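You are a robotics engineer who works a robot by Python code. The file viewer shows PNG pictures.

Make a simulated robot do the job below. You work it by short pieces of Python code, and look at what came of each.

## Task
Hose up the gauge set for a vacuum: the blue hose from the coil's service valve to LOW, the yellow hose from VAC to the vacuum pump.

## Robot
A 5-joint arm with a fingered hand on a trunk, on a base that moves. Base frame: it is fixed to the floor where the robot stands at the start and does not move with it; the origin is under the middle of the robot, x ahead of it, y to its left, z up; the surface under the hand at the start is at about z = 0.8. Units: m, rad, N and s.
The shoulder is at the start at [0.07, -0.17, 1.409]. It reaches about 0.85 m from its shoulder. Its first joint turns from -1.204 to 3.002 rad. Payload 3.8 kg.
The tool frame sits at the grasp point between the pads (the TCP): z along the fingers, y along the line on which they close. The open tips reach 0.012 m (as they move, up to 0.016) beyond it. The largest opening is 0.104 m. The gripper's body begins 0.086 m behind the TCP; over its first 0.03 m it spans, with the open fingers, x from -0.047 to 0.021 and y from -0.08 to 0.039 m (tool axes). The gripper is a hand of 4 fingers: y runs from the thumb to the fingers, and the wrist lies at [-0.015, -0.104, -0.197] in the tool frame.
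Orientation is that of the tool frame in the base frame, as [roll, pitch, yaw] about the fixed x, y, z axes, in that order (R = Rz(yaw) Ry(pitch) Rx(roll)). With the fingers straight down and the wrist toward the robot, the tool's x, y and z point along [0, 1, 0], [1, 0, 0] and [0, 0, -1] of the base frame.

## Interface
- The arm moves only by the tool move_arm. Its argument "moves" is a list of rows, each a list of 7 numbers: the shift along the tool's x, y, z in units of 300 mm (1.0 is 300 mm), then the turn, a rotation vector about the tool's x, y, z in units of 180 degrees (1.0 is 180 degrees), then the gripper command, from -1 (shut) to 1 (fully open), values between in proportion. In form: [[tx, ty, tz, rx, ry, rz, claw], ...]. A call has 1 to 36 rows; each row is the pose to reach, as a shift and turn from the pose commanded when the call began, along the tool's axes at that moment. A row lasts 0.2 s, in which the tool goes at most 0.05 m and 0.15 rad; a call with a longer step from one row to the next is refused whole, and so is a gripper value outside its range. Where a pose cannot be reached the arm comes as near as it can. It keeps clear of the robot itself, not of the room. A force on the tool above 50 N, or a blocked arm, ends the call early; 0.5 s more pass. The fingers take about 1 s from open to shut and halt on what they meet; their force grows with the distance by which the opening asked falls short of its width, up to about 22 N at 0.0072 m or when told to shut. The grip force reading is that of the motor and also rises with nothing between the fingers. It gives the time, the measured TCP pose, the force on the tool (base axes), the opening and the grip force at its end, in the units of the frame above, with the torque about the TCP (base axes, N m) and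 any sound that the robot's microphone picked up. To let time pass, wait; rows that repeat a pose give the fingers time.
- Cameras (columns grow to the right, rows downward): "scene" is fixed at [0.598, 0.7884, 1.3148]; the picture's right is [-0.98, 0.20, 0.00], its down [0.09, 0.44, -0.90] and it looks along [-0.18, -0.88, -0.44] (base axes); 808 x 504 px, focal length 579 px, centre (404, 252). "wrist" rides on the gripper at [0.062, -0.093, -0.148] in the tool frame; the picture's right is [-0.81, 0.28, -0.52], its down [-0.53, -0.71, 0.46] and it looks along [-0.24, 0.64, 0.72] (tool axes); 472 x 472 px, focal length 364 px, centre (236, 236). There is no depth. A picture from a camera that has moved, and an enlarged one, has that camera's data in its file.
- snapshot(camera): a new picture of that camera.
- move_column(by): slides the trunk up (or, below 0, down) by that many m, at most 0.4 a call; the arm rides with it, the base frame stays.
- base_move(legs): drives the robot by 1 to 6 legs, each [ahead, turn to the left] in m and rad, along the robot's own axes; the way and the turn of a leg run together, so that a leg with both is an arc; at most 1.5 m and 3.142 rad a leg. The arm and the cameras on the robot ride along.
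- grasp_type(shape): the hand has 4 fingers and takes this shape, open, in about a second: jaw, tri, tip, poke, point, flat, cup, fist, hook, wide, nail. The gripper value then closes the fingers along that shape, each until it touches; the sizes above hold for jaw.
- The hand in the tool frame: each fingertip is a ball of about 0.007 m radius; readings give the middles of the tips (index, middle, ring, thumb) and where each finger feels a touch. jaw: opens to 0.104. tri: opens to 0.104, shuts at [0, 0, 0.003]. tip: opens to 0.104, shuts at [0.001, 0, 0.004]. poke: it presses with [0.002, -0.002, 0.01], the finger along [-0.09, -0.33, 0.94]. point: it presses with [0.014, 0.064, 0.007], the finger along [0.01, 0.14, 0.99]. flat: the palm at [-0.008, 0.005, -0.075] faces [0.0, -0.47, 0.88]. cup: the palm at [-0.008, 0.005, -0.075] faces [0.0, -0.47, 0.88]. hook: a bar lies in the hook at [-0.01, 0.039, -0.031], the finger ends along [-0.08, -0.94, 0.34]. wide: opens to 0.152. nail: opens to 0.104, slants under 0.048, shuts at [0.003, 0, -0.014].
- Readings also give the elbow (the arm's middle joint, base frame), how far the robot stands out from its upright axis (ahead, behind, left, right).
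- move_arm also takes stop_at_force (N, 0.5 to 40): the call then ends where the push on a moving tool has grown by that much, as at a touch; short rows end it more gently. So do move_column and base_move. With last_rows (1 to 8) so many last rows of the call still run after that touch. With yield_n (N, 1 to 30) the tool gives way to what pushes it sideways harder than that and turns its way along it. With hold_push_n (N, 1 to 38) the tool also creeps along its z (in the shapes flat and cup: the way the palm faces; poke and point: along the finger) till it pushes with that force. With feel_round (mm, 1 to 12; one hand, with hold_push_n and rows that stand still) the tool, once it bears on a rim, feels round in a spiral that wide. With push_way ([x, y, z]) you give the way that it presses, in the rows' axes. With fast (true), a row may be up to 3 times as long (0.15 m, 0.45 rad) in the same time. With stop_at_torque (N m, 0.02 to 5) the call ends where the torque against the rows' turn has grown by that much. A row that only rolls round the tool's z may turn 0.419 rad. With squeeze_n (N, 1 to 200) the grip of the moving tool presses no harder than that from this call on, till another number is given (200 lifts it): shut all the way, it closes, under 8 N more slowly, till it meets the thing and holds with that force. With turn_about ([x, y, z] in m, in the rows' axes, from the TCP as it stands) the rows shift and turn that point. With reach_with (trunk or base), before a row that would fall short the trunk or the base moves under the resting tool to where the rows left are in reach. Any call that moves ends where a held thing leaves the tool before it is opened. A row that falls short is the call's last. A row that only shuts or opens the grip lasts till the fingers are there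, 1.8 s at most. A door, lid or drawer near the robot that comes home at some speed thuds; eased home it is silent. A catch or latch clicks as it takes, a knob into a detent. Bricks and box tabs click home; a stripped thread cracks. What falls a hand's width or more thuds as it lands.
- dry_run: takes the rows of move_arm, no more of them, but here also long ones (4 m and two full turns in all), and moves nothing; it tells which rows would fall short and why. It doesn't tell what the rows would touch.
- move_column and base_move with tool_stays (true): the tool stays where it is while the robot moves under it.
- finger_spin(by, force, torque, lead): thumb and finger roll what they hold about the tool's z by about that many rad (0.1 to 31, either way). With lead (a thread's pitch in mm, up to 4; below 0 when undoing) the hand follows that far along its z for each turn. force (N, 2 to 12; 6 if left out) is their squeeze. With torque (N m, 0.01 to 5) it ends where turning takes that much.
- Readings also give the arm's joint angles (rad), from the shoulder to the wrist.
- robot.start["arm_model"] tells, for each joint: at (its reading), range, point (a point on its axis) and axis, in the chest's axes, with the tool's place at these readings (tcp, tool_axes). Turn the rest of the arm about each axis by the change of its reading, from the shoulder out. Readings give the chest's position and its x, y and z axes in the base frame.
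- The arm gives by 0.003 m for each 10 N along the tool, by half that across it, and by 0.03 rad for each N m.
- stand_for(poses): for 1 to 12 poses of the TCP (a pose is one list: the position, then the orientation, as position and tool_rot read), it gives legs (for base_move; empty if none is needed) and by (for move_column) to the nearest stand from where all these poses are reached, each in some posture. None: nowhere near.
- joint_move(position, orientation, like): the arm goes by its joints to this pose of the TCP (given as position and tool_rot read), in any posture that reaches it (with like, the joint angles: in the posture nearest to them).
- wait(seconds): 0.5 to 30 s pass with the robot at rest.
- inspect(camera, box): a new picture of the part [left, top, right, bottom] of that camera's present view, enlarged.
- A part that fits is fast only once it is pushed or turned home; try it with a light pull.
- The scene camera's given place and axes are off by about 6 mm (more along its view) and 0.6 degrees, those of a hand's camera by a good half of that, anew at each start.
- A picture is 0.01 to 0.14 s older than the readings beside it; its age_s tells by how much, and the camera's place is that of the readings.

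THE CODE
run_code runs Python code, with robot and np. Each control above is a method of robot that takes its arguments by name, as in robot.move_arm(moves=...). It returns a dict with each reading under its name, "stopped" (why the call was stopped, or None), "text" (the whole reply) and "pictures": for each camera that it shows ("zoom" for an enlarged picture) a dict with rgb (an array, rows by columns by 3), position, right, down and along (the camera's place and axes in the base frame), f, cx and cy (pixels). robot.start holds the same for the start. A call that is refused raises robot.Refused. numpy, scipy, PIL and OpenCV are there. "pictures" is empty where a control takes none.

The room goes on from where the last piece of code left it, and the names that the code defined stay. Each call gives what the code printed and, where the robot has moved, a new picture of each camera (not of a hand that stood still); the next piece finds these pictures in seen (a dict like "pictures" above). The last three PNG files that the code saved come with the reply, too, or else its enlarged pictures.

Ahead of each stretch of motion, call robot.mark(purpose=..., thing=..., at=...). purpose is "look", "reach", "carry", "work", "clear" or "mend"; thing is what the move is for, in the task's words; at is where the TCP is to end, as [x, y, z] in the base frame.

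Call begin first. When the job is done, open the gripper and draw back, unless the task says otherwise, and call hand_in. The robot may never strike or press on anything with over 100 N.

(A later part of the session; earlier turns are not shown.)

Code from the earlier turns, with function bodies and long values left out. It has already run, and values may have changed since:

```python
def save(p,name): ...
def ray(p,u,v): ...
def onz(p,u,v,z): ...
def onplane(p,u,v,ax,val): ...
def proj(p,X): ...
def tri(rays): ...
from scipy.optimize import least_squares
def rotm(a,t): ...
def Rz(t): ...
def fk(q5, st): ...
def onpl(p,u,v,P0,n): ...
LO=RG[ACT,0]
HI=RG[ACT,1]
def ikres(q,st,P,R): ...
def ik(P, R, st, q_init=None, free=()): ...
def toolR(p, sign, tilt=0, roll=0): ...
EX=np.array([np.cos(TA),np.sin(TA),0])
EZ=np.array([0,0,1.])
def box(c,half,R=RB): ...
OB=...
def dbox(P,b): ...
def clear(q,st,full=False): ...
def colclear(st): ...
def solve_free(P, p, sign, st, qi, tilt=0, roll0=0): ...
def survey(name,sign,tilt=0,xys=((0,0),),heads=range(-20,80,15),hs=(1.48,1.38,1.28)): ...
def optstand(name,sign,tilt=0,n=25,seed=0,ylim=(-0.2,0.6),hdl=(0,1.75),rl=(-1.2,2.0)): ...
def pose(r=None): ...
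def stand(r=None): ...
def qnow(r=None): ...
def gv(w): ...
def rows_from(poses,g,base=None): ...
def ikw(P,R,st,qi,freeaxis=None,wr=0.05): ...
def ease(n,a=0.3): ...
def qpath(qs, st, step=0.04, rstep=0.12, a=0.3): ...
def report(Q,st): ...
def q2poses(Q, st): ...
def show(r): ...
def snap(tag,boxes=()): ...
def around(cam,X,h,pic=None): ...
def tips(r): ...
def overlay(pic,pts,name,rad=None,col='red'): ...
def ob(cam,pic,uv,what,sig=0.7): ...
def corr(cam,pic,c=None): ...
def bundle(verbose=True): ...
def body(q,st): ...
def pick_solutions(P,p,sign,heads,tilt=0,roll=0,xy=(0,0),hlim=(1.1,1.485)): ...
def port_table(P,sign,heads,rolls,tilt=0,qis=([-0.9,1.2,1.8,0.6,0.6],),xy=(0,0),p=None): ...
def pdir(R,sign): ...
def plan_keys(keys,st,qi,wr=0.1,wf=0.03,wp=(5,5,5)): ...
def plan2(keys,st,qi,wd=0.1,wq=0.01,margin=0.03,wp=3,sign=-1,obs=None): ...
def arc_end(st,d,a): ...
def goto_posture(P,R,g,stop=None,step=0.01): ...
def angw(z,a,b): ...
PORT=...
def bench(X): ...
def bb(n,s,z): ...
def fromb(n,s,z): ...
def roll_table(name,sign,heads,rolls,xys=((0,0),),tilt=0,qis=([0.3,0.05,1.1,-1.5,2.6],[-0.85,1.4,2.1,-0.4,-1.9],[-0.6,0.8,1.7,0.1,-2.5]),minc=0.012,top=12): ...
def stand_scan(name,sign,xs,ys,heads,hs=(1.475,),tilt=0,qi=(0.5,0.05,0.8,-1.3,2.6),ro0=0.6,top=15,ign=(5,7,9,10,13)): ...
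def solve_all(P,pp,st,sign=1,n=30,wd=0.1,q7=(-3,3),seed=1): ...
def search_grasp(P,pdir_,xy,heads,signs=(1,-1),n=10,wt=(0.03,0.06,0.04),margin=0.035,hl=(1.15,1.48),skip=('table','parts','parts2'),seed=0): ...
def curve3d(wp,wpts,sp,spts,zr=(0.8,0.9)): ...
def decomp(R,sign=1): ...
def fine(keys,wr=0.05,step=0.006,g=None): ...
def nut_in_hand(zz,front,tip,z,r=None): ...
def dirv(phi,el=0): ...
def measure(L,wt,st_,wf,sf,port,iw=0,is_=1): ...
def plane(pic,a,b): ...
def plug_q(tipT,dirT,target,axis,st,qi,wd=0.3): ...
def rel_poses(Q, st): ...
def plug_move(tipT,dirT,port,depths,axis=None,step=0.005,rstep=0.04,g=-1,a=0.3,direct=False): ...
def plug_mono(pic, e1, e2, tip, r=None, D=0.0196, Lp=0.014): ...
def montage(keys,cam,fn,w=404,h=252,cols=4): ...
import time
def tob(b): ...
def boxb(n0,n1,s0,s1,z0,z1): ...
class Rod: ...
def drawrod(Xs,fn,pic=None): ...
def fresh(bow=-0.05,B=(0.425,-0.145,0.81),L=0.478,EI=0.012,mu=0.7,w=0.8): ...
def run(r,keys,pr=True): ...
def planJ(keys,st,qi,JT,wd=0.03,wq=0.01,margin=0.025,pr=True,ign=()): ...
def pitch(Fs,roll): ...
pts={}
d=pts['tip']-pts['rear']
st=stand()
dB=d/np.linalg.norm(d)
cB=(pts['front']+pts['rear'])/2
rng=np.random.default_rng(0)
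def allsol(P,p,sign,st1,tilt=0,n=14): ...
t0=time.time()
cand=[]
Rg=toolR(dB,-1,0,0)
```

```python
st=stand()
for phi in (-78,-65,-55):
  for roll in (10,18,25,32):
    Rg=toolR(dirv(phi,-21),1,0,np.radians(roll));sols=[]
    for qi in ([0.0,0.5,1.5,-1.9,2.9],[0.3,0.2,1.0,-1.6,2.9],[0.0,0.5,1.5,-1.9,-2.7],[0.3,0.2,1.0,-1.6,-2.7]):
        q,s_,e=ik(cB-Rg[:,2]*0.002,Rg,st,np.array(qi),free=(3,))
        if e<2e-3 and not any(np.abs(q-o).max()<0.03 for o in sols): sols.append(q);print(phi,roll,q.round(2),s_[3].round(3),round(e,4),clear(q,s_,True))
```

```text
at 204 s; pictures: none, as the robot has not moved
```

```python
for phi in (-78,-60,-45):
  for tilt in (-21,-10,0):
    for h in (1.483,1.4,1.3):
        st1=np.array([*st[:3],h])
        for qi in ([0.0,0.5,1.5,-1.9,2.9],[0.0,0.5,1.5,-1.9,-2.7]):
            q,ro,e=solve_free(cB,dirv(phi,tilt),1,st1,np.array(qi),0,0.4)
            if e<0.01: print(phi,tilt,h,q.round(2),np.degrees(ro).round(1),round(e,4),clear(q,st1,True))
```

```text
-78 -21 1.483 [-0.51  0.34  1.23  0.01 -2.14] 75.5 0.0 {'table': (-0.026, 9), 'stud': (0.036, 11), 'stud3': (0.046, 6)}
-78 -21 1.4 [-0.72  0.5   1.68 -0.28 -1.97] 72.6 0.0 {'table': (-0.023, 9), 'stud': (0.035, 11), 'stud3': (0.049, 8)}
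-78 -21 1.3 [-0.98  0.95  2.1  -0.52 -1.51] 64.8 0.0 {'table': (-0.017, 9), 'stud': (0.032, 11), 'stud3': (0.052, 8)}
-78 -10 1.483 [-0.51  0.34  1.36 -0.32 -2.25] 69.0 0.0 {'table': (-0.02, 10), 'stud': (0.044, 11), 'stud3': (0.049, 8)}
-78 -10 1.4 [-0.69  0.48  1.76 -0.56 -2.1 ] 68.6 0.0 {'table': (-0.02, 10), 'stud': (0.044, 11), 'stud3': (0.049, 8)}
-78 -10 1.3 [-0.88  0.79  2.15 -0.8  -1.78] 67.5 0.0 {'table': (-0.019, 9), 'stud': (0.044, 11), 'stud3': (0.05, 8)}
-78 0 1.483 [-0.47  0.33  1.44 -0.64 -2.35] 61.4 0.0 {'table': (-0.015, 10), 'stud': (0.045, 9), 'stud3': (0.051, 8)}
-78 0 1.4 [-0.62  0.45  1.82 -0.85 -2.23] 63.3 0.0 {'table': (-0.017, 10), 'stud': (0.045, 9), 'stud3': (0.05, 8)}
-78 0 1.3 [-0.78  0.67  2.18 -1.06 -2.  ] 66.1 0.0 {'table': (-0.019, 10), 'stud': (0.045, 9), 'stud3': (0.049, 8)}
-60 -21 1.483 [-0.33  0.3   0.66  0.73 -2.4 ] 96.2 0.0 {'table': (-0.035, 10), 'stud': (0.028, 11), 'stud2': (0.003, 0), 'stud3': (0.049, 6)}
-60 -21 1.4 [-0.71  0.5   1.46  0.16 -2.19] 85.9 0.0 {'table': (-0.032, 9), 'stud': (0.021, 11), 'stud2': (0.034, 0), 'stud3': (0.052, 8)}
-60 -21 1.3 [-1.08  1.15  2.01 -0.23 -1.58] 64.8 0.0 {'table': (-0.017, 9), 'stud': (0.017, 11)}
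-60 -10 1.483 [-0.47  0.34  1.04  0.26 -2.5 ] 85.0 0.0 {'table': (-0.032, 10), 'stud': (0.028, 11), 'stud2': (0.047, 0), 'stud3': (0.049, 6)}
-60 -10 1.4 [-0.73  0.51  1.61 -0.15 -2.31] 78.8 0.0 {'table': (-0.028, 10), 'stud': (0.026, 11), 'stud3': (0.054, 8)}
-60 -10 1.3 [-1.    0.98  2.08 -0.51 -1.84] 68.5 0.0 {'table': (-0.019, 10), 'stud': (0.027, 11), 'stud3': (0.057, 8)}
-60 0 1.483 [-0.52  0.36  1.29 -0.18 -2.6 ] 73.0 0.0 {'table': (-0.025, 10), 'stud': (0.03, 7), 'stud3': (0.05, 6)}
-60 0 1.4 [-0.71  0.51  1.72 -0.47 -2.43] 71.2 0.0 {'table': (-0.024, 10), 'stud': (0.03, 7), 'stud3': (0.051, 6)}
-60 0 1.3 [-0.92  0.85  2.13 -0.75 -2.07] 68.1 0.0 {'table': (-0.021, 10), 'stud': (0.03, 7), 'stud3': (0.054, 8)}
-45 -21 1.4 [-0.45  0.38  0.83  0.97 -2.41] 112.2 0.0 {'table': (-0.042, 7), 'stud': (0.017, 11), 'parts': (0.044, 4), 'parts2': (0.041, 0), 'stud2': (-0.041, 0)}
-45 -21 1.3 [-1.1   1.19  1.89  0.01 -1.77] 69.4 0.0 {'table': (-0.021, 9), 'stud': (0.004, 5)}
-45 -10 1.4 [ 0.68  0.36  0.03 -1.83  2.64] -25.8 0.0039 {'panel': (0.014, 16), 'coil': (0.012, 0), 'table': (0.02, 12), 'valve': (0.005, 0), 'stud': (0.038, 9)}
-45 -10 1.4 [-0.6   0.45  1.15  0.58 -2.54] 100.6 0.0 {'table': (-0.032, 7), 'stud': (0.014, 11), 'parts': (0.057, 4), 'stud2': (-0.017, 0)}
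-45 -10 1.3 [-1.08  1.14  2.   -0.27 -1.91] 68.6 0.0 {'table': (-0.02, 10), 'stud': (0.007, 7)}
-45 0 1.4 [ 0.5   0.33  0.4  -2.01  2.81] -26.2 0.001 {'panel': (-0.003, 17), 'coil': (0.012, 4), 'table': (0.018, 12), 'valve': (-0.003, 0), 'stud': (0.043, 9)}
-45 0 1.4 [-0.71  0.52  1.47  0.09 -2.62] 85.4 0.0 {'table': (-0.035, 10), 'stud': (0.01, 7), 'stud2': (0.038, 0)}
-45 0 1.3 [-1.02  1.02  2.06 -0.5  -2.12] 68.5 0.0 {'table': (-0.022, 10), 'stud': (0.01, 7)}
at 204 s; pictures: none, as the robot has not moved
```

```python
st=stand()
q,ro,e=solve_free(cB+EZ*0.002,dB,-1,st,np.array([-0.5,0.5,1.2,0,1.2]),0,0);print('pick',q.round(2),np.degrees(ro),e,clear(q,st,True));qpick=q
for h in (1.468,1.40,1.33):
  st1=np.array([*st[:3],h])
  for phi in (20,30,40):
    for q,ro in allsol(fromb(0.485,-0.095,0.815),dirv(phi),-1,st1,n=8): print('lay',h,phi,q.round(2),np.degrees(ro).round(1),clear(q,st1,True))
for phi in (10,20,30,40,50):
    q,s_,e=ik(fromb(0.485,-0.095,0.812),toolR(dirv(phi),1),st,np.array([-0.1,0.6,1.7,-1.8,1.9]),free=(3,));print('pick+1',phi,q.round(2),s_[3].round(3),round(e,4),clear(q,s_,True))
```

```text
pick [-0.56  0.52  1.33 -0.03  1.17] -3.784212310542402 5.245722753500805e-14 {'table': (0.035, 12), 'stud': (0.028, 6)}
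lay 1.468 20 [ 0.44  0.36  0.47 -1.03 -1.3 ] 56.1 {'panel': (0.026, 18), 'coil': (0.027, 6), 'table': (-0.012, 10), 'valve': (0.029, 8), 'coilbase': (0.009, 10)}
lay 1.468 30 [ 0.32  0.35  0.67 -1.07 -1.43] 56.5 {'panel': (0.018, 18), 'coil': (0.04, 6), 'table': (-0.012, 10), 'valve': (0.031, 8), 'coilbase': (0.01, 13)}
lay 1.468 40 [ 0.23  0.36  0.81 -1.06 -1.56] 56.9 {'panel': (0.021, 18), 'coil': (0.051, 13), 'table': (-0.012, 10), 'valve': (0.037, 8), 'coilbase': (0.011, 13)}
lay 1.4 20 [ 0.26  0.4   1.   -1.41 -1.26] 60.0 {'panel': (0.02, 18), 'coil': (0.03, 6), 'table': (-0.015, 10), 'valve': (0.02, 2), 'coilbase': (0.009, 13)}
lay 1.4 30 [ 0.18  0.4   1.11 -1.39 -1.39] 59.8 {'panel': (0.023, 18), 'coil': (0.041, 13), 'table': (-0.015, 10), 'valve': (0.028, 2), 'coilbase': (0.009, 13)}
lay 1.4 40 [ 0.11  0.4   1.21 -1.35 -1.52] 60.0 {'panel': (0.027, 19), 'coil': (0.051, 13), 'table': (-0.015, 10), 'valve': (0.036, 8), 'coilbase': (0.011, 8)}
lay 1.33 20 [ 0.21  0.44  1.29 -1.67 -1.26] 63.1 {'panel': (0.034, 18), 'coil': (0.031, 8), 'table': (-0.018, 10), 'valve': (0.012, 2), 'coilbase': (0.006, 8)}
lay 1.33 30 [ 0.14  0.45  1.4  -1.64 -1.38] 62.9 {'panel': (0.035, 18), 'coil': (0.041, 13), 'table': (-0.018, 10), 'valve': (0.022, 2), 'coilbase': (0.006, 8)}
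lay 1.33 40 [ 0.06  0.46  1.49 -1.58 -1.51] 63.2 {'panel': (0.035, 19), 'coil': (0.05, 13), 'table': (-0.018, 10), 'valve': (0.035, 6), 'coilbase': (0.007, 8)}
pick+1 10 [ 0.13  0.58  1.54 -2.01  2.01] 1.282 0.0007 {'coil': (-0.013, 4), 'table': (0.032, 12), 'valve': (0.05, 3), 'coilbase': (0.04, 12)}
pick+1 20 [ 0.07  0.61  1.64 -1.97  1.89] 1.271 0.0 {'coil': (0.008, 3), 'table': (0.032, 12), 'valve': (0.044, 3), 'coilbase': (0.041, 12)}
pick+1 30 [ 0.01  0.63  1.7  -1.87  1.78] 1.275 0.0 {'coil': (0.028, 3), 'table': (0.032, 12), 'valve': (0.044, 3), 'coilbase': (0.044, 12)}
pick+1 40 [-0.06  0.64  1.73 -1.74  1.68] 1.288 0.0 {'panel': (0.059, 0), 'coil': (0.048, 3), 'table': (0.032, 12), 'valve': (0.045, 3), 'coilbase': (0.047, 12)}
pick+1 50 [-0.12  0.65  1.72 -1.58  1.58] 1.304 0.0 {'panel': (0.057, 0), 'table': (0.032, 12), 'valve': (0.05, 3), 'coilbase': (0.051, 12)}
at 204 s; pictures: none, as the robot has not moved
```

```python
st=stand();q=qpick.copy();ro=0
for phi in range(-78,41,12):
    q,ro,e=solve_free(fromb(0.485,-0.105,0.83),dirv(phi,-10),-1,st,q,0,ro);print(phi,q.round(2),np.degrees(ro).round(1),round(e,4),clear(q,st,True))
print()
for h in (1.40,1.3):
  st1=np.array([*st[:3],h]);q=qpick.copy();ro=0
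  for phi in range(-78,41,12):
    q,ro,e=solve_free(fromb(0.485,-0.105,0.83),dirv(phi,-10),-1,st1,q,0,ro);print(h,phi,q.round(2),np.degrees(ro).round(1),round(e,4),clear(q,st1,True))
print()
for n_ in (0.40,0.43,0.46):
  for phi in (-20,-10,0,10,20):
    for roll in (0,8):
      q,s_,e=ik(fromb(n_,-0.115,0.812),toolR(dirv(phi),1,0,np.radians(roll)),st,np.array([-0.1,0.6,1.7,-1.8,2.2]),free=(3,))
      if e<0.004: print('pick+1',n_,phi,roll,q.round(2),s_[3].round(3),round(e,4),clear(q,s_,True))
```

```text
-78 [-0.26  0.58  1.11 -0.14  1.02] -10.2 0.0 {'table': (0.043, 12)}
-66 [-0.24  0.57  0.95  0.21  0.88] -19.2 0.0 {'table': (0.037, 12)}
-54 [-0.06  0.51  0.44  0.86  0.71] -36.1 0.0093 {'table': (0.029, 12), 'stud': (0.039, 2)}
-42 [-0.14  0.53  0.54  0.96  0.68] -42.0 0.049 {'table': (0.048, 12), 'stud': (0.044, 2)}
-30 [-0.23  0.56  0.65  1.03  0.68] -46.9 0.0915 {'stud': (0.057, 2)}
-18 [-0.31  0.61  0.76  1.08  0.7 ] -50.6 0.1352 {}
-6 [-0.44  0.71  0.94  1.06  0.73] -50.0 0.1785 {}
6 [-1.15  1.74  1.61  0.31  1.  ] 8.7 0.1898 {}
18 [-1.15  1.76  1.6   0.38  0.84] 7.5 0.1975 {}
30 [-1.15  1.8   1.59  0.43  0.69] 7.2 0.2076 {}

1.4 -78 [-0.43  0.73  1.46 -0.35  1.21] -9.7 0.0 {'table': (0.043, 12)}
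1.4 -66 [-0.44  0.74  1.36 -0.08  1.09] -15.5 0.0 {'table': (0.039, 12)}
1.4 -54 [-0.41  0.72  1.17  0.3   0.95] -24.9 0.0 {'table': (0.032, 12)}
1.4 -42 [-0.17  0.6   0.6   1.05  0.76] -46.7 0.0089 {'table': (0.021, 12), 'stud': (0.006, 3), 'parts': (0.049, 0)}
1.4 -30 [-0.25  0.64  0.7   1.11  0.77] -50.9 0.051 {'table': (0.043, 12), 'stud': (0.025, 3), 'parts': (0.047, 0)}
1.4 -18 [-0.34  0.7   0.82  1.15  0.8 ] -53.4 0.0935 {'stud': (0.053, 3), 'parts': (0.056, 0)}
1.4 -6 [-1.15  1.82  1.58  0.3   1.26] 11.1 0.1252 {}
1.4 6 [-1.15  1.83  1.57  0.38  1.08] 9.3 0.1314 {}
1.4 18 [-1.15  1.85  1.55  0.46  0.92] 7.6 0.1397 {}
1.4 30 [-1.15  1.88  1.54  0.53  0.77] 6.2 0.1508 {}
1.3 -78 [-0.69  1.15  1.81 -0.56  1.67] -7.4 0.0 {'table': (0.045, 12)}
1.3 -66 [-0.73  1.21  1.74 -0.32  1.6 ] -7.6 0.0 {'coil': (0.056, 9), 'table': (0.045, 12)}
1.3 -54 [-0.74  1.23  1.64 -0.07  1.47] -9.9 0.0 {'coil': (0.053, 9), 'table': (0.043, 12)}
1.3 -42 [-0.69  1.17  1.51  0.21  1.28] -16.4 0.0 {'coil': (0.057, 9), 'table': (0.039, 12)}
1.3 -30 [-0.52  0.95  1.18  0.75  1.02] -36.2 0.0 {'table': (0.023, 12), 'stud': (0.045, 3)}
1.3 -18 [-0.37  0.84  0.9   1.21  0.93] -54.3 0.0322 {'table': (0.029, 12), 'stud': (0.041, 3), 'parts': (0.017, 0)}
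1.3 -6 [-1.15  1.94  1.48  0.46  1.38] 12.5 0.0422 {'coil': (0.048, 8)}
1.3 6 [-1.15  1.95  1.46  0.56  1.2 ] 10.2 0.0495 {'coil': (0.048, 8)}
1.3 18 [-1.15  1.96  1.44  0.66  1.03] 7.4 0.0592 {'coil': (0.051, 8)}
1.3 30 [-1.15  1.98  1.42  0.76  0.87] 4.4 0.0723 {'coil': (0.054, 8)}

pick+1 0.4 -20 0 [ 0.2   0.35  0.86 -1.63  2.54] 1.466 0.0 {'panel': (0.019, 19), 'coil': (0.02, 4), 'table': (0.032, 12), 'stud': (0.05, 10)}
pick+1 0.4 -20 8 [ 0.46  0.33  0.14 -1.04  2.5 ] 1.534 0.0 {'panel': (0.029, 19), 'coil': (0.036, 4), 'table': (0.031, 9), 'stud': (0.046, 10)}
pick+1 0.4 -10 0 [ 0.04  0.41  1.33 -1.88  2.41] 1.398 0.0 {'panel': (0.027, 19), 'coil': (0.035, 4), 'table': (0.032, 12), 'stud': (0.053, 10)}
pick+1 0.4 -10 8 [ 0.19  0.34  0.69 -1.29  2.41] 1.52 0.0 {'panel': (0.028, 19), 'coil': (0.04, 4), 'table': (0.031, 9), 'stud': (0.05, 10)}
pick+1 0.4 0 0 [-0.05  0.47  1.61 -2.01  2.28] 1.344 0.0009 {'panel': (0.028, 20), 'coil': (0.052, 4), 'table': (0.032, 12), 'valve': (0.059, 3), 'stud': (0.058, 13)}
pick+1 0.4 0 8 [ 0.03  0.37  1.08 -1.46  2.29] 1.479 0.0 {'panel': (0.031, 20), 'coil': (0.051, 4), 'table': (0.031, 9), 'stud': (0.054, 13)}
pick+1 0.4 10 8 [-0.08  0.42  1.33 -1.55  2.16] 1.442 0.0 {'panel': (0.031, 0), 'table': (0.031, 9), 'stud': (0.054, 13)}
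pick+1 0.4 20 8 [-0.15  0.45  1.49 -1.57  2.03] 1.415 0.0 {'panel': (0.028, 0), 'table': (0.031, 9), 'stud': (0.056, 8)}
pick+1 0.43 -20 0 [ 0.28  0.39  0.76 -1.61  2.5 ] 1.455 0.0 {'panel': (0.028, 18), 'coil': (-0.005, 4), 'table': (0.032, 12), 'coilbase': (0.059, 12)}
pick+1 0.43 -20 8 [ 0.54  0.37  0.06 -1.04  2.45] 1.511 0.0 {'panel': (0.049, 19), 'coil': (0.018, 4), 'table': (0.031, 9)}
pick+1 0.43 -10 0 [ 0.12  0.43  1.19 -1.82  2.37] 1.4 0.0 {'panel': (0.037, 19), 'coil': (0.005, 4), 'table': (0.032, 12), 'coilbase': (0.06, 12)}
pick+1 0.43 -10 8 [ 0.3   0.37  0.53 -1.23  2.36] 1.512 0.0 {'panel': (0.039, 19), 'coil': (0.014, 4), 'table': (0.031, 9)}
pick+1 0.43 0 0 [ 0.02  0.49  1.48 -1.95  2.24] 1.35 0.0 {'panel': (0.042, 19), 'coil': (0.023, 4), 'table': (0.032, 12), 'valve': (0.057, 3)}
pick+1 0.43 0 8 [ 0.13  0.39  0.9  -1.38  2.24] 1.485 0.0 {'panel': (0.04, 19), 'coil': (0.021, 4), 'table': (0.031, 9)}
pick+1 0.43 10 0 [-0.04  0.54  1.67 -1.99  2.11] 1.315 0.0 {'panel': (0.042, 20), 'coil': (0.043, 4), 'table': (0.032, 12), 'valve': (0.053, 3)}
pick+1 0.43 10 8 [ 0.02  0.43  1.15 -1.46  2.12] 1.455 0.0 {'panel': (0.046, 20), 'coil': (0.036, 4), 'table': (0.031, 9)}
pick+1 0.43 20 0 [-0.1   0.58  1.79 -1.97  1.99] 1.296 0.0 {'panel': (0.034, 0), 'table': (0.032, 12), 'valve': (0.053, 3)}
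pick+1 0.43 20 8 [-0.06  0.46  1.32 -1.47  1.99] 1.433 0.0 {'panel': (0.048, 20), 'coil': (0.053, 3), 'table': (0.031, 9)}
pick+1 0.46 -20 0 [ 0.36  0.42  0.69 -1.61  2.45] 1.435 0.0 {'panel': (0.04, 17), 'coil': (-0.007, 4), 'table': (0.032, 12), 'valve': (0.059, 2), 'coilbase': (0.056, 12)}
pick+1 0.46 -20 8 [ 0.61  0.41  0.03 -1.07  2.41] 1.486 0.0003 {'coil': (0.016, 4), 'table': (0.031, 9)}
pick+1 0.46 -10 0 [ 0.2   0.46  1.09 -1.79  2.33] 1.393 0.0 {'panel': (0.045, 18), 'coil': (-0.021, 4), 'table': (0.032, 12), 'coilbase': (0.055, 12)}
pick+1 0.46 -10 8 [ 0.4   0.4   0.41 -1.2   2.31] 1.495 0.0 {'panel': (0.052, 18), 'coil': (0.002, 4), 'table': (0.031, 9)}
pick+1 0.46 0 0 [ 0.1   0.51  1.36 -1.89  2.2 ] 1.351 0.0 {'panel': (0.055, 19), 'coil': (-0.007, 4), 'table': (0.032, 12), 'valve': (0.059, 3), 'coilbase': (0.056, 12)}
pick+1 0.46 0 8 [ 0.24  0.42  0.74 -1.32  2.2 ] 1.48 0.0 {'panel': (0.052, 18), 'coil': (-0.006, 4), 'table': (0.031, 9)}
pick+1 0.46 10 0 [ 0.03  0.56  1.54 -1.92  2.07] 1.322 0.0 {'panel': (0.057, 19), 'coil': (0.013, 4), 'table': (0.032, 12), 'valve': (0.053, 3), 'coilbase': (0.057, 12)}
pick+1 0.46 10 8 [ 0.12  0.44  0.98 -1.38  2.08] 1.46 0.0 {'panel': (0.054, 19), 'coil': (0.006, 4), 'table': (0.031, 9)}
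pick+1 0.46 20 0 [-0.04  0.59  1.66 -1.89  1.96] 1.307 0.0 {'panel': (0.056, 20), 'coil': (0.033, 3), 'table': (0.032, 12), 'valve': (0.051, 3), 'coilbase': (0.059, 12)}
pick+1 0.46 20 8 [ 0.04  0.47  1.14 -1.39  1.95] 1.443 0.0 {'panel': (0.06, 19), 'coil': (0.023, 3), 'table': (0.031, 9)}
at 204 s; pictures: none, as the robot has not moved
```

```python
st=stand();Jb=pts['rear']-dB*0.016;print('joint',bench(Jb))
def tryp(st1,phi,el,J=Jb):
    dv=dirv(phi,el);P=J+dv*0.0285
    q,ro,e=solve_free(P,dv,1,st1,np.array([0.2,0.35,0.8,-1.6,2.6]),0,0)
    return q,np.degrees(ro),e,clear(q,st1,True),bench(P)
for phi in (-20,-30,-40,-50):
  for el in (-21,-10):
    q,ro,e,c,P=tryp(np.array([*st[:3],1.483]),phi,el);print(phi,el,q.round(2),round(ro,1),round(e,4),c)
print()
for x,y,hd in [(-0.06,-0.014,45),(-0.03,0.016,45),(-0.06,-0.014,30),(-0.06,-0.08,30),(-0.03,-0.05,20),(-0.03,0.04,30),(-0.03,0.1,30)]:
  print((x,y,hd),colclear((x,y,np.radians(hd))).round(3))
  for phi in (-30,-45,-60):
    q,ro,e,c,P=tryp(np.array([x,y,np.radians(hd),1.483]),phi,-15)
    if e<0.01: print('   ',phi,q.round(2),round(ro,1),round(e,4),c)
```

```text
joint [ 0.3411 -0.1     0.827 ]
-20 -21 [ 0.61  0.33  0.04 -1.43  2.26] -5.1 0.0124 {'panel': (0.029, 18), 'coil': (0.01, 4), 'table': (0.04, 12), 'valve': (0.048, 4), 'stud': (0.045, 10)}
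-20 -10 [ 0.32  0.32  0.63 -1.67  2.43] -5.0 0.0 {'panel': (0.006, 18), 'coil': (0.023, 4), 'table': (0.038, 12), 'valve': (0.054, 3), 'stud': (0.047, 10)}
-30 -21 [ 0.62  0.33  0.03 -1.52  2.38] -11.5 0.0337 {'panel': (0.03, 18), 'coil': (0.013, 4), 'table': (0.048, 12), 'valve': (0.058, 4), 'stud': (0.045, 9)}
-30 -10 [ 0.61  0.33  0.03 -1.42  2.52] -7.6 0.0011 {'panel': (0.026, 18), 'coil': (0.014, 4), 'table': (0.037, 12), 'stud': (0.046, 10)}
-40 -21 [ 0.62  0.33  0.03 -1.61  2.47] -18.1 0.0598 {'panel': (0.031, 18), 'coil': (0.018, 4), 'table': (0.058, 12), 'stud': (0.046, 9)}
-40 -10 [ 0.62  0.32  0.03 -1.52  2.64] -13.3 0.0292 {'panel': (0.027, 18), 'coil': (0.02, 4), 'table': (0.048, 12), 'stud': (0.044, 9)}
-50 -21 [ 0.62  0.33  0.03 -1.69  2.54] -24.7 0.0902 {'panel': (0.033, 18), 'coil': (0.024, 4), 'stud': (0.055, 9)}
-50 -10 [ 0.62  0.32  0.03 -1.6   2.73] -18.1 0.0626 {'panel': (0.028, 18), 'coil': (0.025, 4), 'table': (0.058, 12), 'stud': (0.051, 9)}

(-0.06, -0.014, 45) 0.122
    -30 [ 0.34  0.33  0.37 -1.7   2.46] -19.3 0.0 {'panel': (0.013, 17), 'coil': (-0.006, 4), 'table': (0.026, 12), 'valve': (0.018, 0), 'stud': (0.055, 10)}
(-0.03, 0.016, 45) 0.095
    -30 [ 0.2   0.33  0.54 -1.79  2.47] -23.4 0.0 {'panel': (0.006, 17), 'coil': (-0.006, 4), 'table': (0.023, 12), 'valve': (0.007, 0), 'stud': (0.058, 10)}
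(-0.06, -0.014, 30) 0.151
    -30 [ 0.23  0.23  0.84 -1.76  2.39] -2.0 0.0 {'panel': (0.03, 18), 'coil': (0.022, 4), 'table': (0.037, 12), 'stud': (0.041, 10)}
    -45 [ 0.61  0.24  0.03 -1.5   2.53] -10.6 0.001 {'coil': (0.007, 0), 'table': (0.032, 12), 'valve': (0.06, 0), 'stud': (0.038, 9)}
(-0.06, -0.08, 30) 0.145
    -30 [ 0.25  0.15  0.87 -1.76  2.45] 2.9 0.0 {'panel': (0.051, 18), 'coil': (0.036, 4), 'table': (0.038, 9), 'stud': (0.038, 10)}
    -45 [ 0.65  0.15  0.03 -1.51  2.62] -8.4 0.0026 {'coil': (0.014, 0), 'table': (0.035, 12), 'stud': (0.036, 9)}
(-0.03, -0.05, 20) 0.138
    -30 [ 0.12  0.1   1.12 -1.72  2.35] 12.9 0.0 {'table': (0.031, 9), 'stud': (0.033, 10)}
    -45 [ 0.25  0.09  0.88 -1.79  2.57] 1.4 0.0 {'coil': (0.043, 0), 'table': (0.039, 9), 'stud': (0.031, 9)}
(-0.03, 0.04, 30) 0.127
    -30 [ 0.11  0.29  0.93 -1.8   2.37] -6.6 0.0 {'panel': (0.018, 18), 'coil': (0.011, 4), 'table': (0.035, 12), 'valve': (0.059, 0), 'stud': (0.044, 10)}
    -45 [ 0.39  0.28  0.36 -1.71  2.5 ] -16.9 0.0 {'panel': (0.036, 17), 'coil': (-0.004, 0), 'table': (0.027, 12), 'valve': (0.037, 0), 'stud': (0.043, 9)}
(-0.03, 0.1, 30) 0.133
    -30 [ 0.11  0.36  0.83 -1.74  2.31] -10.4 0.0 {'panel': (0.001, 17), 'coil': (0.003, 4), 'table': (0.032, 12), 'valve': (0.047, 0), 'stud': (0.047, 10)}
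    -45 [ 0.45  0.37  0.15 -1.55  2.42] -16.9 0.0 {'panel': (0.045, 17), 'coil': (-0.004, 0), 'table': (0.027, 12), 'valve': (0.037, 0), 'stud': (0.043, 9)}
at 204 s; pictures: none, as the robot has not moved
```

```python
t0=time.time();cand=[]
for hd in (-20,-10,0,10,20):
  for x in (-0.12,-0.06,0.0,0.04):
    for y in (-0.16,-0.08,0.0,0.08,0.16):
      if colclear((x,y,np.radians(hd)))<0.02: continue
      st1=np.array([x,y,np.radians(hd),1.483])
      q,ro,e,c,P=tryp(st1,-70,-17)
      if e>0.002 or abs(ro)>25 or q[2]<0.2: continue
      q1,ro1,e1=solve_free(PORT['SV']-EX*0.0125,EX,1,st1,np.array([0.3,0,1,-1.3,2.2]),0,0.6)
      q2,ro2,e2=solve_free(PORT['SV']-EX*0.038,EX,1,st1,q1,0,ro1)
      print((x,y,hd),'pick',q.round(2),round(ro),round(clear(q,st1),3),'| SV',q1.round(2),round(np.degrees(ro1)),round(e1,4),round(e2,4),round(clear(q1,st1),3),clear(q2,st1,True).get('panel'))
print(time.time()-t0)
```

```text
(0.0, 0.08, -20) pick [ 0.3  -0.07  0.89 -1.58  2.44] 22 0.022 | SV [ 0.28 -0.29  0.99 -1.32  1.41] 53 0.0 0.0 0.021 (0.011, 19)
(0.0, 0.16, -20) pick [ 0.54  0.04  0.46 -1.47  2.36] 16 0.027 | SV [ 0.32 -0.19  1.01 -1.37  1.38] 47 0.0 0.0 0.012 (-0.0, 19)
(0.04, 0.08, -20) pick [ 0.17 -0.05  1.08 -1.64  2.42] 21 0.022 | SV [ 0.13 -0.29  1.19 -1.39  1.37] 54 0.0 0.0 0.013 (0.007, 19)
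(0.04, 0.16, -20) pick [ 0.36  0.06  0.78 -1.62  2.35] 14 0.028 | SV [ 0.18 -0.18  1.21 -1.43  1.36] 47 0.0 0.0 0.005 (-0.004, 19)
(-0.06, 0.0, -10) pick [ 0.49 -0.1   0.56 -1.5   2.63] 16 0.027 | SV [ 0.44 -0.29  0.73 -1.17  1.63] 52 0.0 0.0 0.022 (0.027, 19)
(0.0, 0.0, -10) pick [ 0.19 -0.09  1.03 -1.66  2.61] 18 0.025 | SV [ 0.19 -0.31  1.1  -1.3   1.56] 54 0.0 0.0 0.022 (0.022, 19)
(0.0, 0.08, -10) pick [ 0.37  0.02  0.73 -1.67  2.53] 9 0.03 | SV [ 0.2  -0.19  1.18 -1.38  1.54] 48 0.0 0.0 0.013 (0.003, 19)
(0.04, 0.0, -10) pick [ 0.06 -0.09  1.2  -1.7   2.59] 18 0.025 | SV [ 0.05 -0.31  1.27 -1.34  1.52] 55 0.0 0.0 0.022 (0.02, 19)
(0.04, 0.08, -10) pick [ 0.23  0.03  0.95 -1.76  2.52] 8 0.03 | SV [ 0.06 -0.2   1.35 -1.42  1.51] 48 0.0 0.0 0.008 (0.001, 19)
(0.04, 0.16, -10) pick [ 0.4   0.15  0.63 -1.68  2.42] 3 0.03 | SV [ 0.09 -0.07  1.37 -1.46  1.5 ] 41 0.0 0.0 0.004 (-0.003, 19)
(0.0, -0.08, 0) pick [ 0.2  -0.13  0.99 -1.72  2.78] 11 0.03 | SV [ 0.16 -0.32  1.13 -1.25  1.72] 55 0.0 0.0 0.022 (0.038, 19)
(0.0, 0.0, 0) pick [ 0.39 -0.01  0.64 -1.75  2.7 ] -1 0.03 | SV [ 0.13 -0.21  1.26 -1.36  1.7 ] 49 0.0 0.0 0.022 (0.015, 19)
(0.0, 0.08, 0) pick [ 0.59  0.11  0.21 -1.57  2.58] -5 0.03 | SV [ 0.12 -0.09  1.33 -1.44  1.68] 42 0.0 0.0 0.008 (-0.001, 19)
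(0.04, -0.08, 0) pick [ 0.02 -0.13  1.22 -1.73  2.77] 14 0.029 | SV [ 0.02 -0.34  1.28 -1.27  1.67] 56 0.0 0.0 0.022 (0.038, 19)
(0.04, 0.0, 0) pick [ 0.21 -0.01  0.92 -1.85  2.7 ] -1 0.03 | SV [ 0.   -0.22  1.4  -1.38  1.67] 50 0.0 0.0 0.022 (0.015, 19)
(0.04, 0.08, 0) pick [ 0.35  0.11  0.65 -1.81  2.59] -7 0.03 | SV [-0.   -0.1   1.47 -1.46  1.67] 42 0.0 0.0 0.006 (-0.001, 19)
(0.04, 0.16, 0) pick [ 0.53  0.23  0.24 -1.6   2.47] -8 0.03 | SV [ 0.    0.03  1.49 -1.5   1.67] 35 0.0 0.0 0.005 (-0.001, 19)
6.053199768066406
at 204 s; pictures: none, as the robot has not moved
```

```python
t0=time.time();JT=np.array([-0.0285,0,0.003])
def reachJ(k,st1,qi,wd=0.02):
    P=fromb(*k)
    def f(q):
        p,r,_=fk(q,st1);B,rr=body(q,st1);d=np.concatenate([dbox(B,OB[kk])-rr for kk in('panel','gauge')])
        return np.r_[3*(p+r@JT-P),wd*(r[:,0]-EX),0.003*(q-qi),6*np.maximum(0.015-d,0)]
    q=least_squares(f,np.clip(qi,LO+0.031,HI-0.031),bounds=(LO+0.03,HI-0.03),max_nfev=25).x;p,r,_=fk(q,st1)
    return q,np.linalg.norm(p+r@JT-P),clear(q,st1)
for hd in (10,20,30):
  for x in (-0.08,-0.03,0.02):
    for y in (-0.06,0.0,0.06):
      st1=np.array([x,y,np.radians(hd),1.483]);best=None
      for phi in (-70,-62,-55,-48,-40,-30):
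          q,ro,e,c,P=tryp(st1,phi,-15)
          if e<0.001 and abs(ro)<18 and q[2]>0.2 and clear(q,st1)>0.012: best=(phi,round(ro));break
      q1,ro1,e1=solve_free(PORT['SV']-EX*0.033,EX,1,st1,np.array([0.3,0,1,-1.3,2.2]),0,0.6)
      a=reachJ((0.37,0.30,1.0),st1,np.array([0.5,-0.2,1.1,-1.5,2.2]));b=reachJ((0.38,0.27,0.93),st1,a[0])
      print((x,y,hd),'pick',best,'SV roll',round(np.degrees(ro1)),round(e1,3),round(clear(q1,st1),3),'| A',round(a[1],3),round(a[2],3),round(b[1],3),round(b[2],3),a[0].round(2))
print(time.time()-t0)
```

```text
(-0.08, -0.06, 10) pick (-55, 8) SV roll 46 0.0 0.025 | A 0.094 0.015 0.045 0.015 [ 0.76 -0.37  0.54 -1.27  1.95]
(-0.08, 0.0, 10) pick (-55, 4) SV roll 42 0.0 0.012 | A 0.042 0.018 0.0 0.033 [ 0.75 -0.37  0.61 -1.45  1.92]
(-0.08, 0.06, 10) pick (-48, 6) SV roll 37 0.0 0.006 | A 0.0 0.037 0.0 0.032 [ 0.43 -0.37  1.18 -1.58  1.97]
(-0.03, -0.06, 10) pick (-62, -1) SV roll 48 0.0 0.025 | A 0.114 0.015 0.065 0.013 [ 0.7  -0.37  0.61 -1.45  1.92]
(-0.03, 0.0, 10) pick (-62, -5) SV roll 43 0.0 0.01 | A 0.062 0.015 0.013 0.014 [ 0.68 -0.37  0.68 -1.64  1.98]
(-0.03, 0.06, 10) pick (-55, -1) SV roll 38 0.0 0.002 | A 0.009 0.03 0.0 0.033 [ 0.67 -0.37  0.73 -1.77  1.93]
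(0.02, -0.06, 10) pick (-62, 1) SV roll 50 0.0 0.026 | A 0.134 0.012 0.1 0.0 [ 0.64 -0.37  0.69 -1.64  1.89]
(0.02, 0.0, 10) pick (-62, -6) SV roll 44 0.0 0.011 | A 0.081 0.014 0.036 0.013 [ 0.61 -0.37  0.74 -1.79  2.  ]
(0.02, 0.06, 10) pick (-62, -10) SV roll 39 0.0 0.002 | A 0.028 0.015 0.0 0.015 [ 0.6  -0.37  0.77 -1.91  1.97]
(-0.08, -0.06, 20) pick (-48, 0) SV roll 40 0.0 0.016 | A 0.0 0.04 0.0 0.033 [ 0.68 -0.37  0.76 -1.41  2.18]
(-0.08, 0.0, 20) pick (-40, 3) SV roll 35 0.0 0.008 | A 0.0 0.029 0.0 0.031 [ 0.4  -0.32  1.26 -1.49  2.12]
(-0.08, 0.06, 20) pick (-40, 0) SV roll 30 0.0 0.007 | A 0.0 0.03 0.0 0.032 [ 0.34 -0.25  1.41 -1.63  2.09]
(-0.03, -0.06, 20) pick (-48, -1) SV roll 42 0.0 0.018 | A 0.025 0.016 0.0 0.033 [ 0.74 -0.37  0.63 -1.51  1.93]
(-0.03, 0.0, 20) pick (-48, -5) SV roll 37 0.0 0.007 | A 0.0 0.035 0.0 0.032 [ 0.28 -0.37  1.4  -1.57  2.08]
(-0.03, 0.06, 20) pick (-40, -3) SV roll 31 0.0 0.004 | A 0.0 0.03 0.0 0.032 [ 0.18 -0.3   1.6  -1.64  2.05]
(0.02, -0.06, 20) pick (-48, 0) SV roll 44 0.0 0.021 | A 0.053 0.013 0.009 0.013 [ 0.67 -0.37  0.7  -1.71  2.12]
(0.02, 0.0, 20) pick (-48, -6) SV roll 38 0.0 0.008 | A 0.004 0.026 0.0 0.03 [ 0.65 -0.37  0.76 -1.84  1.98]
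(0.02, 0.06, 20) pick (-40, -4) SV roll 32 0.0 0.004 | A 0.0 0.031 0.0 0.031 [ 0.03 -0.36  1.74 -1.64  2.  ]
(-0.08, -0.06, 30) pick (-40, -5) SV roll 33 0.0 0.012 | A 0.0 0.03 0.0 0.031 [ 0.47 -0.25  1.19 -1.48  2.29]
(-0.08, 0.0, 30) pick (-40, -8) SV roll 27 0.0 0.009 | A 0.0 0.028 0.0 0.032 [ 0.39 -0.19  1.36 -1.63  2.25]
(-0.08, 0.06, 30) pick (-30, -5) SV roll 21 0.0 0.008 | A 0.0 0.026 0.0 0.033 [ 0.33 -0.11  1.49 -1.76  2.22]
(-0.03, -0.06, 30) pick (-40, -8) SV roll 35 0.0 0.012 | A 0.0 0.029 0.0 0.032 [ 0.3  -0.31  1.4  -1.48  2.25]
(-0.03, 0.0, 30) pick (-30, -4) SV roll 29 0.0 0.008 | A 0.0 0.031 0.0 0.032 [ 0.23 -0.25  1.56 -1.62  2.23]
(-0.03, 0.06, 30) pick None SV roll 23 0.0 0.007 | A 0.0 0.028 0.0 0.033 [ 0.18 -0.16  1.68 -1.76  2.21]
(0.02, -0.06, 30) pick (-40, -8) SV roll 38 0.0 0.017 | A 0.0 0.037 0.0 0.03 [ 0.21 -0.37  1.49 -1.54  2.2 ]
(0.02, 0.0, 30) pick (-30, -4) SV roll 31 0.0 0.009 | A 0.0 0.029 0.0 0.032 [ 0.07 -0.32  1.72 -1.58  2.18]
(0.02, 0.06, 30) pick None SV roll 25 0.0 0.008 | A 0.0 0.031 0.0 0.033 [ 0.02 -0.23  1.84 -1.72  2.18]
7.157386064529419
at 204 s; pictures: none, as the robot has not moved
```

```python
t0=time.time()
for x in (-0.06,-0.03,0.0,0.03):
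  for y in (-0.13,-0.09,-0.05):
    s_=f'{x,y} pick:'
    for hd in (-15,-10,-5,0):
      for h in (1.483,):
        st1=np.array([x,y,np.radians(hd),h]);q,ro,e,c,P=tryp(st1,-75,-20)
        s_+=f' [{hd}: roll {ro:.0f} e {e:.3f} q2 {q[1]:.2f} el {q[2]:.2f} q5 {q[4]:.2f}]'
    print(s_);s_='      SV/A:'
    for hd in (25,32,40):
      st1=np.array([x,y,np.radians(hd),1.483])
      q1,ro1,e1=solve_free(PORT['SV']-EX*0.033,EX,1,st1,np.array([0.3,0,1,-1.3,2.2]),0,0.6)
      a=reachJ((0.37,0.30,1.0),st1,np.array([0.5,-0.2,1.1,-1.5,2.2]));b=reachJ((0.36,0.30,1.12),st1,a[0])
      s_+=f' [{hd}: roll {np.degrees(ro1):.0f} c {clear(q1,st1):.3f} A {a[1]:.3f} {b[1]:.3f} q2 {a[0][1]:.2f} col {colclear(st1):.2f}]'
    print(s_)
```

```text
(-0.06, -0.13) pick: [-15: roll 39 e 0.000 q2 -0.33 el 0.98 q5 2.69] [-10: roll 28 e 0.000 q2 -0.28 el 0.85 q5 2.79] [-5: roll 16 e 0.008 q2 -0.24 el 0.62 q5 2.87] [0: roll 11 e 0.022 q2 -0.20 el 0.65 q5 2.91]
      SV/A: [25: roll 43 c 0.029 A 0.013 0.048 q2 -0.37 col 0.15] [32: roll 38 c 0.022 A 0.000 0.000 q2 -0.31 col 0.14] [40: roll 31 c 0.017 A 0.000 0.000 q2 -0.20 col 0.12]
(-0.06, -0.09) pick: [-15: roll 29 e 0.000 q2 -0.27 el 0.83 q5 2.71] [-10: roll 16 e 0.003 q2 -0.23 el 0.50 q5 2.79] [-5: roll 11 e 0.015 q2 -0.19 el 0.50 q5 2.83] [0: roll 5 e 0.028 q2 -0.15 el 0.48 q5 2.87]
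      SV/A: [25: roll 40 c 0.019 A 0.000 0.019 q2 -0.37 col 0.15] [32: roll 35 c 0.015 A 0.000 0.000 q2 -0.28 col 0.14] [40: roll 27 c 0.014 A 0.000 0.000 q2 -0.16 col 0.12]
(-0.06, -0.05) pick: [-15: roll 18 e 0.000 q2 -0.22 el 0.42 q5 2.71] [-10: roll 13 e 0.009 q2 -0.18 el 0.41 q5 2.75] [-5: roll 7 e 0.020 q2 -0.13 el 0.39 q5 2.79] [0: roll 1 e 0.032 q2 -0.09 el 0.34 q5 2.81]
      SV/A: [25: roll 36 c 0.012 A 0.000 0.000 q2 -0.33 col 0.16] [32: roll 31 c 0.010 A 0.000 0.000 q2 -0.24 col 0.14] [40: roll 23 c 0.010 A 0.000 0.000 q2 -0.12 col 0.13]
(-0.03, -0.13) pick: [-15: roll 40 e 0.000 q2 -0.33 el 1.13 q5 2.65] [-10: roll 32 e 0.000 q2 -0.29 el 1.08 q5 2.75] [-5: roll 12 e 0.000 q2 -0.24 el 0.68 q5 2.86] [0: roll 7 e 0.015 q2 -0.20 el 0.66 q5 2.91]
      SV/A: [25: roll 45 c 0.032 A 0.032 0.068 q2 -0.37 col 0.12] [32: roll 40 c 0.025 A 0.000 0.001 q2 -0.34 col 0.11] [40: roll 33 c 0.019 A 0.000 0.000 q2 -0.24 col 0.09]
(-0.03, -0.09) pick: [-15: roll 32 e 0.000 q2 -0.27 el 1.05 q5 2.67] [-10: roll 20 e 0.000 q2 -0.22 el 0.89 q5 2.75] [-5: roll 6 e 0.006 q2 -0.18 el 0.50 q5 2.83] [0: roll 1 e 0.020 q2 -0.15 el 0.48 q5 2.86]
      SV/A: [25: roll 42 c 0.021 A 0.003 0.039 q2 -0.37 col 0.12] [32: roll 36 c 0.016 A 0.000 0.000 q2 -0.32 col 0.11] [40: roll 29 c 0.014 A 0.000 0.000 q2 -0.20 col 0.09]
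(-0.03, -0.05) pick: [-15: roll 23 e 0.000 q2 -0.21 el 0.89 q5 2.67] [-10: roll 11 e 0.000 q2 -0.17 el 0.57 q5 2.74] [-5: roll 3 e 0.010 q2 -0.13 el 0.39 q5 2.78] [0: roll -3 e 0.023 q2 -0.09 el 0.34 q5 2.80]
      SV/A: [25: roll 38 c 0.013 A 0.000 0.011 q2 -0.37 col 0.13] [32: roll 32 c 0.010 A 0.000 0.000 q2 -0.28 col 0.11] [40: roll 25 c 0.011 A 0.000 0.000 q2 -0.16 col 0.10]
(0.0, -0.13) pick: [-15: roll 41 e 0.000 q2 -0.33 el 1.25 q5 2.62] [-10: roll 33 e 0.000 q2 -0.29 el 1.23 q5 2.72] [-5: roll 21 e 0.000 q2 -0.24 el 1.09 q5 2.81] [0: roll 2 e 0.007 q2 -0.20 el 0.67 q5 2.90]
      SV/A: [25: roll 47 c 0.034 A 0.059 0.087 q2 -0.37 col 0.09] [32: roll 42 c 0.029 A 0.000 0.022 q2 -0.37 col 0.08] [40: roll 36 c 0.023 A 0.000 0.000 q2 -0.28 col 0.06]
(0.0, -0.09) pick: [-15: roll 33 e 0.000 q2 -0.27 el 1.19 q5 2.64] [-10: roll 23 e 0.000 q2 -0.23 el 1.10 q5 2.73] [-5: roll 8 e 0.000 q2 -0.18 el 0.80 q5 2.81] [0: roll -3 e 0.012 q2 -0.15 el 0.49 q5 2.85]
      SV/A: [25: roll 43 c 0.024 A 0.021 0.058 q2 -0.37 col 0.09] [32: roll 38 c 0.019 A 0.000 0.003 q2 -0.36 col 0.08] [40: roll 31 c 0.016 A 0.000 0.000 q2 -0.25 col 0.06]
(0.0, -0.05) pick: [-15: roll 25 e 0.000 q2 -0.21 el 1.08 q5 2.64] [-10: roll 14 e 0.000 q2 -0.16 el 0.92 q5 2.71] [-5: roll -1 e 0.001 q2 -0.13 el 0.38 q5 2.77] [0: roll -7 e 0.015 q2 -0.09 el 0.34 q5 2.80]
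      SV/A: [25: roll 39 c 0.015 A 0.000 0.032 q2 -0.37 col 0.10] [32: roll 34 c 0.012 A 0.000 0.000 q2 -0.32 col 0.08] [40: roll 27 c 0.013 A 0.000 0.000 q2 -0.20 col 0.07]
(0.03, -0.13) pick: [-15: roll 41 e 0.000 q2 -0.34 el 1.34 q5 2.59] [-10: roll 34 e 0.000 q2 -0.29 el 1.33 q5 2.69] [-5: roll 24 e 0.000 q2 -0.25 el 1.26 q5 2.78] [0: roll 2 e 0.000 q2 -0.20 el 0.81 q5 2.89]
      SV/A: [25: roll 48 c 0.037 A 0.078 0.107 q2 -0.37 col 0.06] [32: roll 44 c 0.033 A 0.006 0.044 q2 -0.37 col 0.05] [40: roll 38 c 0.028 A 0.000 0.000 q2 -0.33 col 0.03]
(0.03, -0.09) pick: [-15: roll 33 e 0.000 q2 -0.27 el 1.30 q5 2.61] [-10: roll 25 e 0.000 q2 -0.23 el 1.24 q5 2.70] [-5: roll 12 e 0.000 q2 -0.18 el 1.07 q5 2.78] [0: roll -7 e 0.004 q2 -0.15 el 0.49 q5 2.85]
      SV/A: [25: roll 45 c 0.028 A 0.040 0.078 q2 -0.37 col 0.06] [32: roll 40 c 0.024 A 0.000 0.021 q2 -0.37 col 0.05] [40: roll 34 c 0.020 A 0.000 0.000 q2 -0.29 col 0.03]
(0.03, -0.05) pick: [-15: roll 25 e 0.000 q2 -0.20 el 1.21 q5 2.62] [-10: roll 16 e 0.000 q2 -0.16 el 1.10 q5 2.70] [-5: roll 3 e 0.000 q2 -0.12 el 0.85 q5 2.76] [0: roll -10 e 0.006 q2 -0.09 el 0.34 q5 2.80]
      SV/A: [25: roll 41 c 0.018 A 0.009 0.054 q2 -0.37 col 0.07] [32: roll 36 c 0.015 A 0.000 0.015 q2 -0.36 col 0.05] [40: roll 29 c 0.015 A 0.000 0.000 q2 -0.25 col 0.04]
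at 204 s; pictures: none, as the robot has not moved
```

```python
st=stand();legs=[[0,-0.86],[0.125,0.05]]
s1=arc_end(st,*legs[0]);s2=arc_end(s1,*legs[1]);print(s1,s2)
st2=np.array([*s2[:3],1.468])
for h in (1.468,1.44,1.40):
  for phi in (-75,-70,-65,-60):
    q,ro,e,c,P=tryp(np.array([*s2[:3],h]),phi,-20);print(h,phi,q.round(2),round(ro,1),round(e,4),c)
qup,ro,e=solve_free(fromb(0.42,-0.06,1.0),dirv(-15,0),1,st,np.array([0.1,0.4,1.6,-1.9,2.5]),0,0.3);print(qup,np.degrees(ro),e,clear(qup,st,True))
```

```text
[-0.1235 -0.081  -0.0654] [ 0.0014 -0.086  -0.0154]
1.468 -75 [ 0.47 -0.15  0.49 -1.76  2.85] -5.3 0.0052 {'table': (0.034, 12), 'stud': (0.031, 9)}
1.468 -70 [ 0.26 -0.15  0.91 -1.8   2.76] 6.2 0.0 {'table': (0.032, 9), 'stud': (0.029, 9)}
1.468 -65 [ 0.17 -0.14  1.08 -1.76  2.68] 13.9 0.0 {'table': (0.026, 9), 'stud': (0.025, 7)}
1.468 -60 [ 0.12 -0.14  1.15 -1.72  2.6 ] 18.9 0.0 {'table': (0.022, 9), 'stud': (0.021, 7)}
1.44 -75 [ 0.39 -0.15  0.75 -1.94  2.85] -5.7 0.0 {'table': (0.032, 12), 'stud': (0.03, 9)}
1.44 -70 [ 0.19 -0.15  1.14 -1.91  2.76] 8.3 0.0 {'table': (0.03, 9), 'stud': (0.029, 7)}
1.44 -65 [ 0.12 -0.15  1.26 -1.86  2.68] 15.3 0.0 {'table': (0.025, 9), 'stud': (0.024, 7)}
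1.44 -60 [ 0.08 -0.15  1.31 -1.83  2.6 ] 20.0 0.0 {'table': (0.021, 9), 'stud': (0.02, 7)}
1.4 -75 [ 0.77 -0.17  0.03 -1.82  2.87] -19.0 0.0017 {'coil': (0.036, 0), 'table': (0.023, 12), 'stud': (0.032, 9)}
1.4 -70 [ 0.08 -0.17  1.43 -2.01  2.76] 14.0 0.0051 {'table': (0.024, 9), 'stud': (0.027, 7)}
1.4 -65 [ 0.07 -0.17  1.47 -1.99  2.68] 17.2 0.0 {'table': (0.023, 9), 'stud': (0.023, 7)}
1.4 -60 [ 0.04 -0.16  1.51 -1.96  2.6 ] 21.6 0.0 {'table': (0.02, 9), 'stud': (0.019, 7)}
[ 0.1605  0.4195  1.4585 -2.0071  2.4461] 6.066101402648034 0.06315404768953109 {}
at 204 s; pictures: none, as the robot has not moved
```

```python
qup=np.array([0.10,0.30,1.60,-1.85,2.6]);print(fk(qup,st)[0],decomp(fk(qup,st)[1]))
worst=[]
for t in np.linspace(0,1,9):
    a=np.array([*arc_end(st,0,legs[0][1]*t)[:3],st[3]]);worst.append((round(clear(qup,a),3),round(colclear(a),3)))
for t in np.linspace(0,1,4):
    a=np.array([*arc_end(s1,legs[1][0]*t,legs[1][1]*t)[:3],st[3]]);worst.append((round(clear(qup,a),3),round(colclear(a),3)))
print(worst,fk(qup,a)[0])
p,R=pose();qa=plan_keys([(p+EZ*0.05,R,None)],st,qnow())[-1]
Q=qpath([qnow(),qa,qup],st,step=0.04);report(Q,st)
rows=rows_from(rel_poses(Q,st),gv(0.045));print(robot.dry_run(moves=rows)['text'][:60])
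```

```text
[ 0.4113 -0.0169  0.9413] {'phi': np.float64(-15.0), 'tilt': np.float64(10.4), 'roll': np.float64(20.7)}
[(np.float64(0.028), np.float64(0.177)), (np.float64(0.041), np.float64(0.189)), (np.float64(0.066), np.float64(0.201)), (np.float64(0.101), np.float64(0.214)), (np.float64(0.101), np.float64(0.226)), (np.float64(0.113), np.float64(0.239)), (np.float64(0.114), np.float64(0.251)), (np.float64(0.114), np.float64(0.263)), (np.float64(0.123), np.float64(0.275)), (np.float64(0.123), np.float64(0.275)), (np.float64(0.112), np.float64(0.231)), (np.float64(0.112), np.float64(0.188)), (np.float64(0.112), np.float64(0.145))] [ 0.4165 -0.4292  0.9413]
[-0.2   0.51  1.48 -1.42  2.58] [ 0.429  -0.1808  0.871 ] x [ 0.94 -0.07  0.33] z [ 0.34  0.21 -0.92] {'panel': (0.044, 0)}
8 rows; end [ 0.4113 -0.0169  0.9413] [ 0.1   0.3   1.6  -1.85  2.6 ] {'panel': (0.018, 0), 'table': (0.044, 10), 'stud': (0.056, 8)}
every row is in reach
fingertips at the last pose, as now be
at 204 s; pictures: scene, wrist
```

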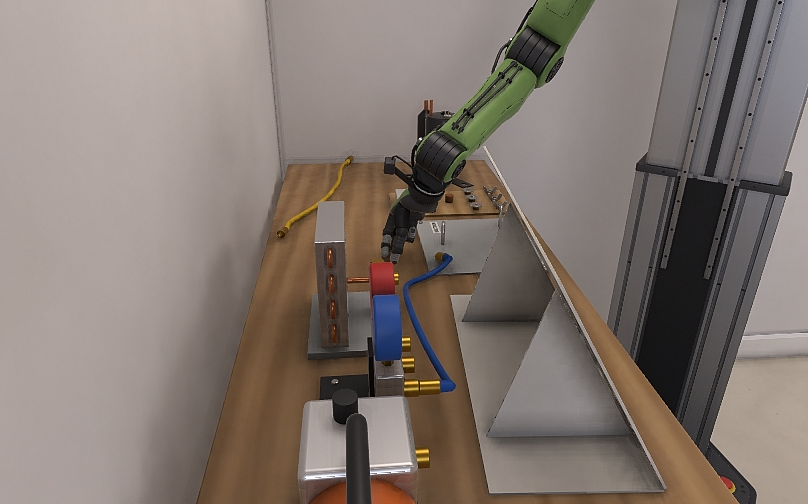

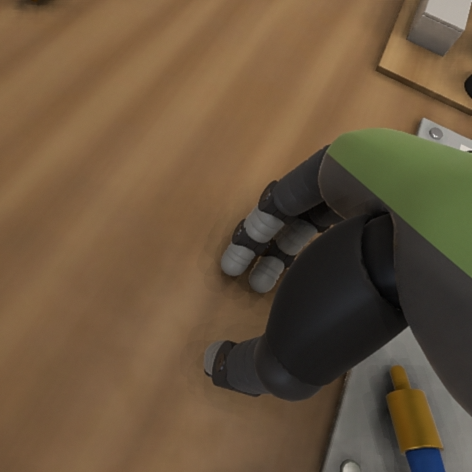

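```python
qup=np.array([0.04,0.40,1.48,-1.72,2.64]);print(fk(qup,st)[0])
w_=[clear(qup,np.array([*arc_end(st,0,legs[0][1]*t)[:3],st[3]])) for t in np.linspace(0,1,9)]+[clear(qup,np.array([*arc_end(s1,legs[1][0]*t,legs[1][1]*t)[:3],st[3]])) for t in np.linspace(0,1,4)]
print(np.round(w_,3))
Q=qpath([qnow(),qup],st,step=0.035);report(Q,st)
rows=rows_from(rel_poses(Q,st),gv(0.04));dr=robot.dry_run(moves=rows)['text'];print(dr[:60])
if min(w_)>0.03 and 'every row' in dr and min(clear(q,st) for q in Q)>0.025:
    robot.mark(purpose='mend',thing='blue hose, second end',at=[0.335,-0.16,0.85])
    last=robot.move_arm(moves=rows);show(last)
    last=robot.base_move(legs=legs);show(last)
```

```text
[ 0.4372 -0.09    0.9099]
[0.034 0.056 0.087 0.083 0.098 0.084 0.084 0.094 0.068 0.068 0.076 0.084
 0.084]
5 rows; end [ 0.4372 -0.09    0.9099] [ 0.04  0.4   1.48 -1.72  2.64] {'panel': (0.024, 0), 'table': (0.041, 10)}
every row is in reach
fingertips at the last pose, as now be
at 204 s; pictures: scene, wrist
```

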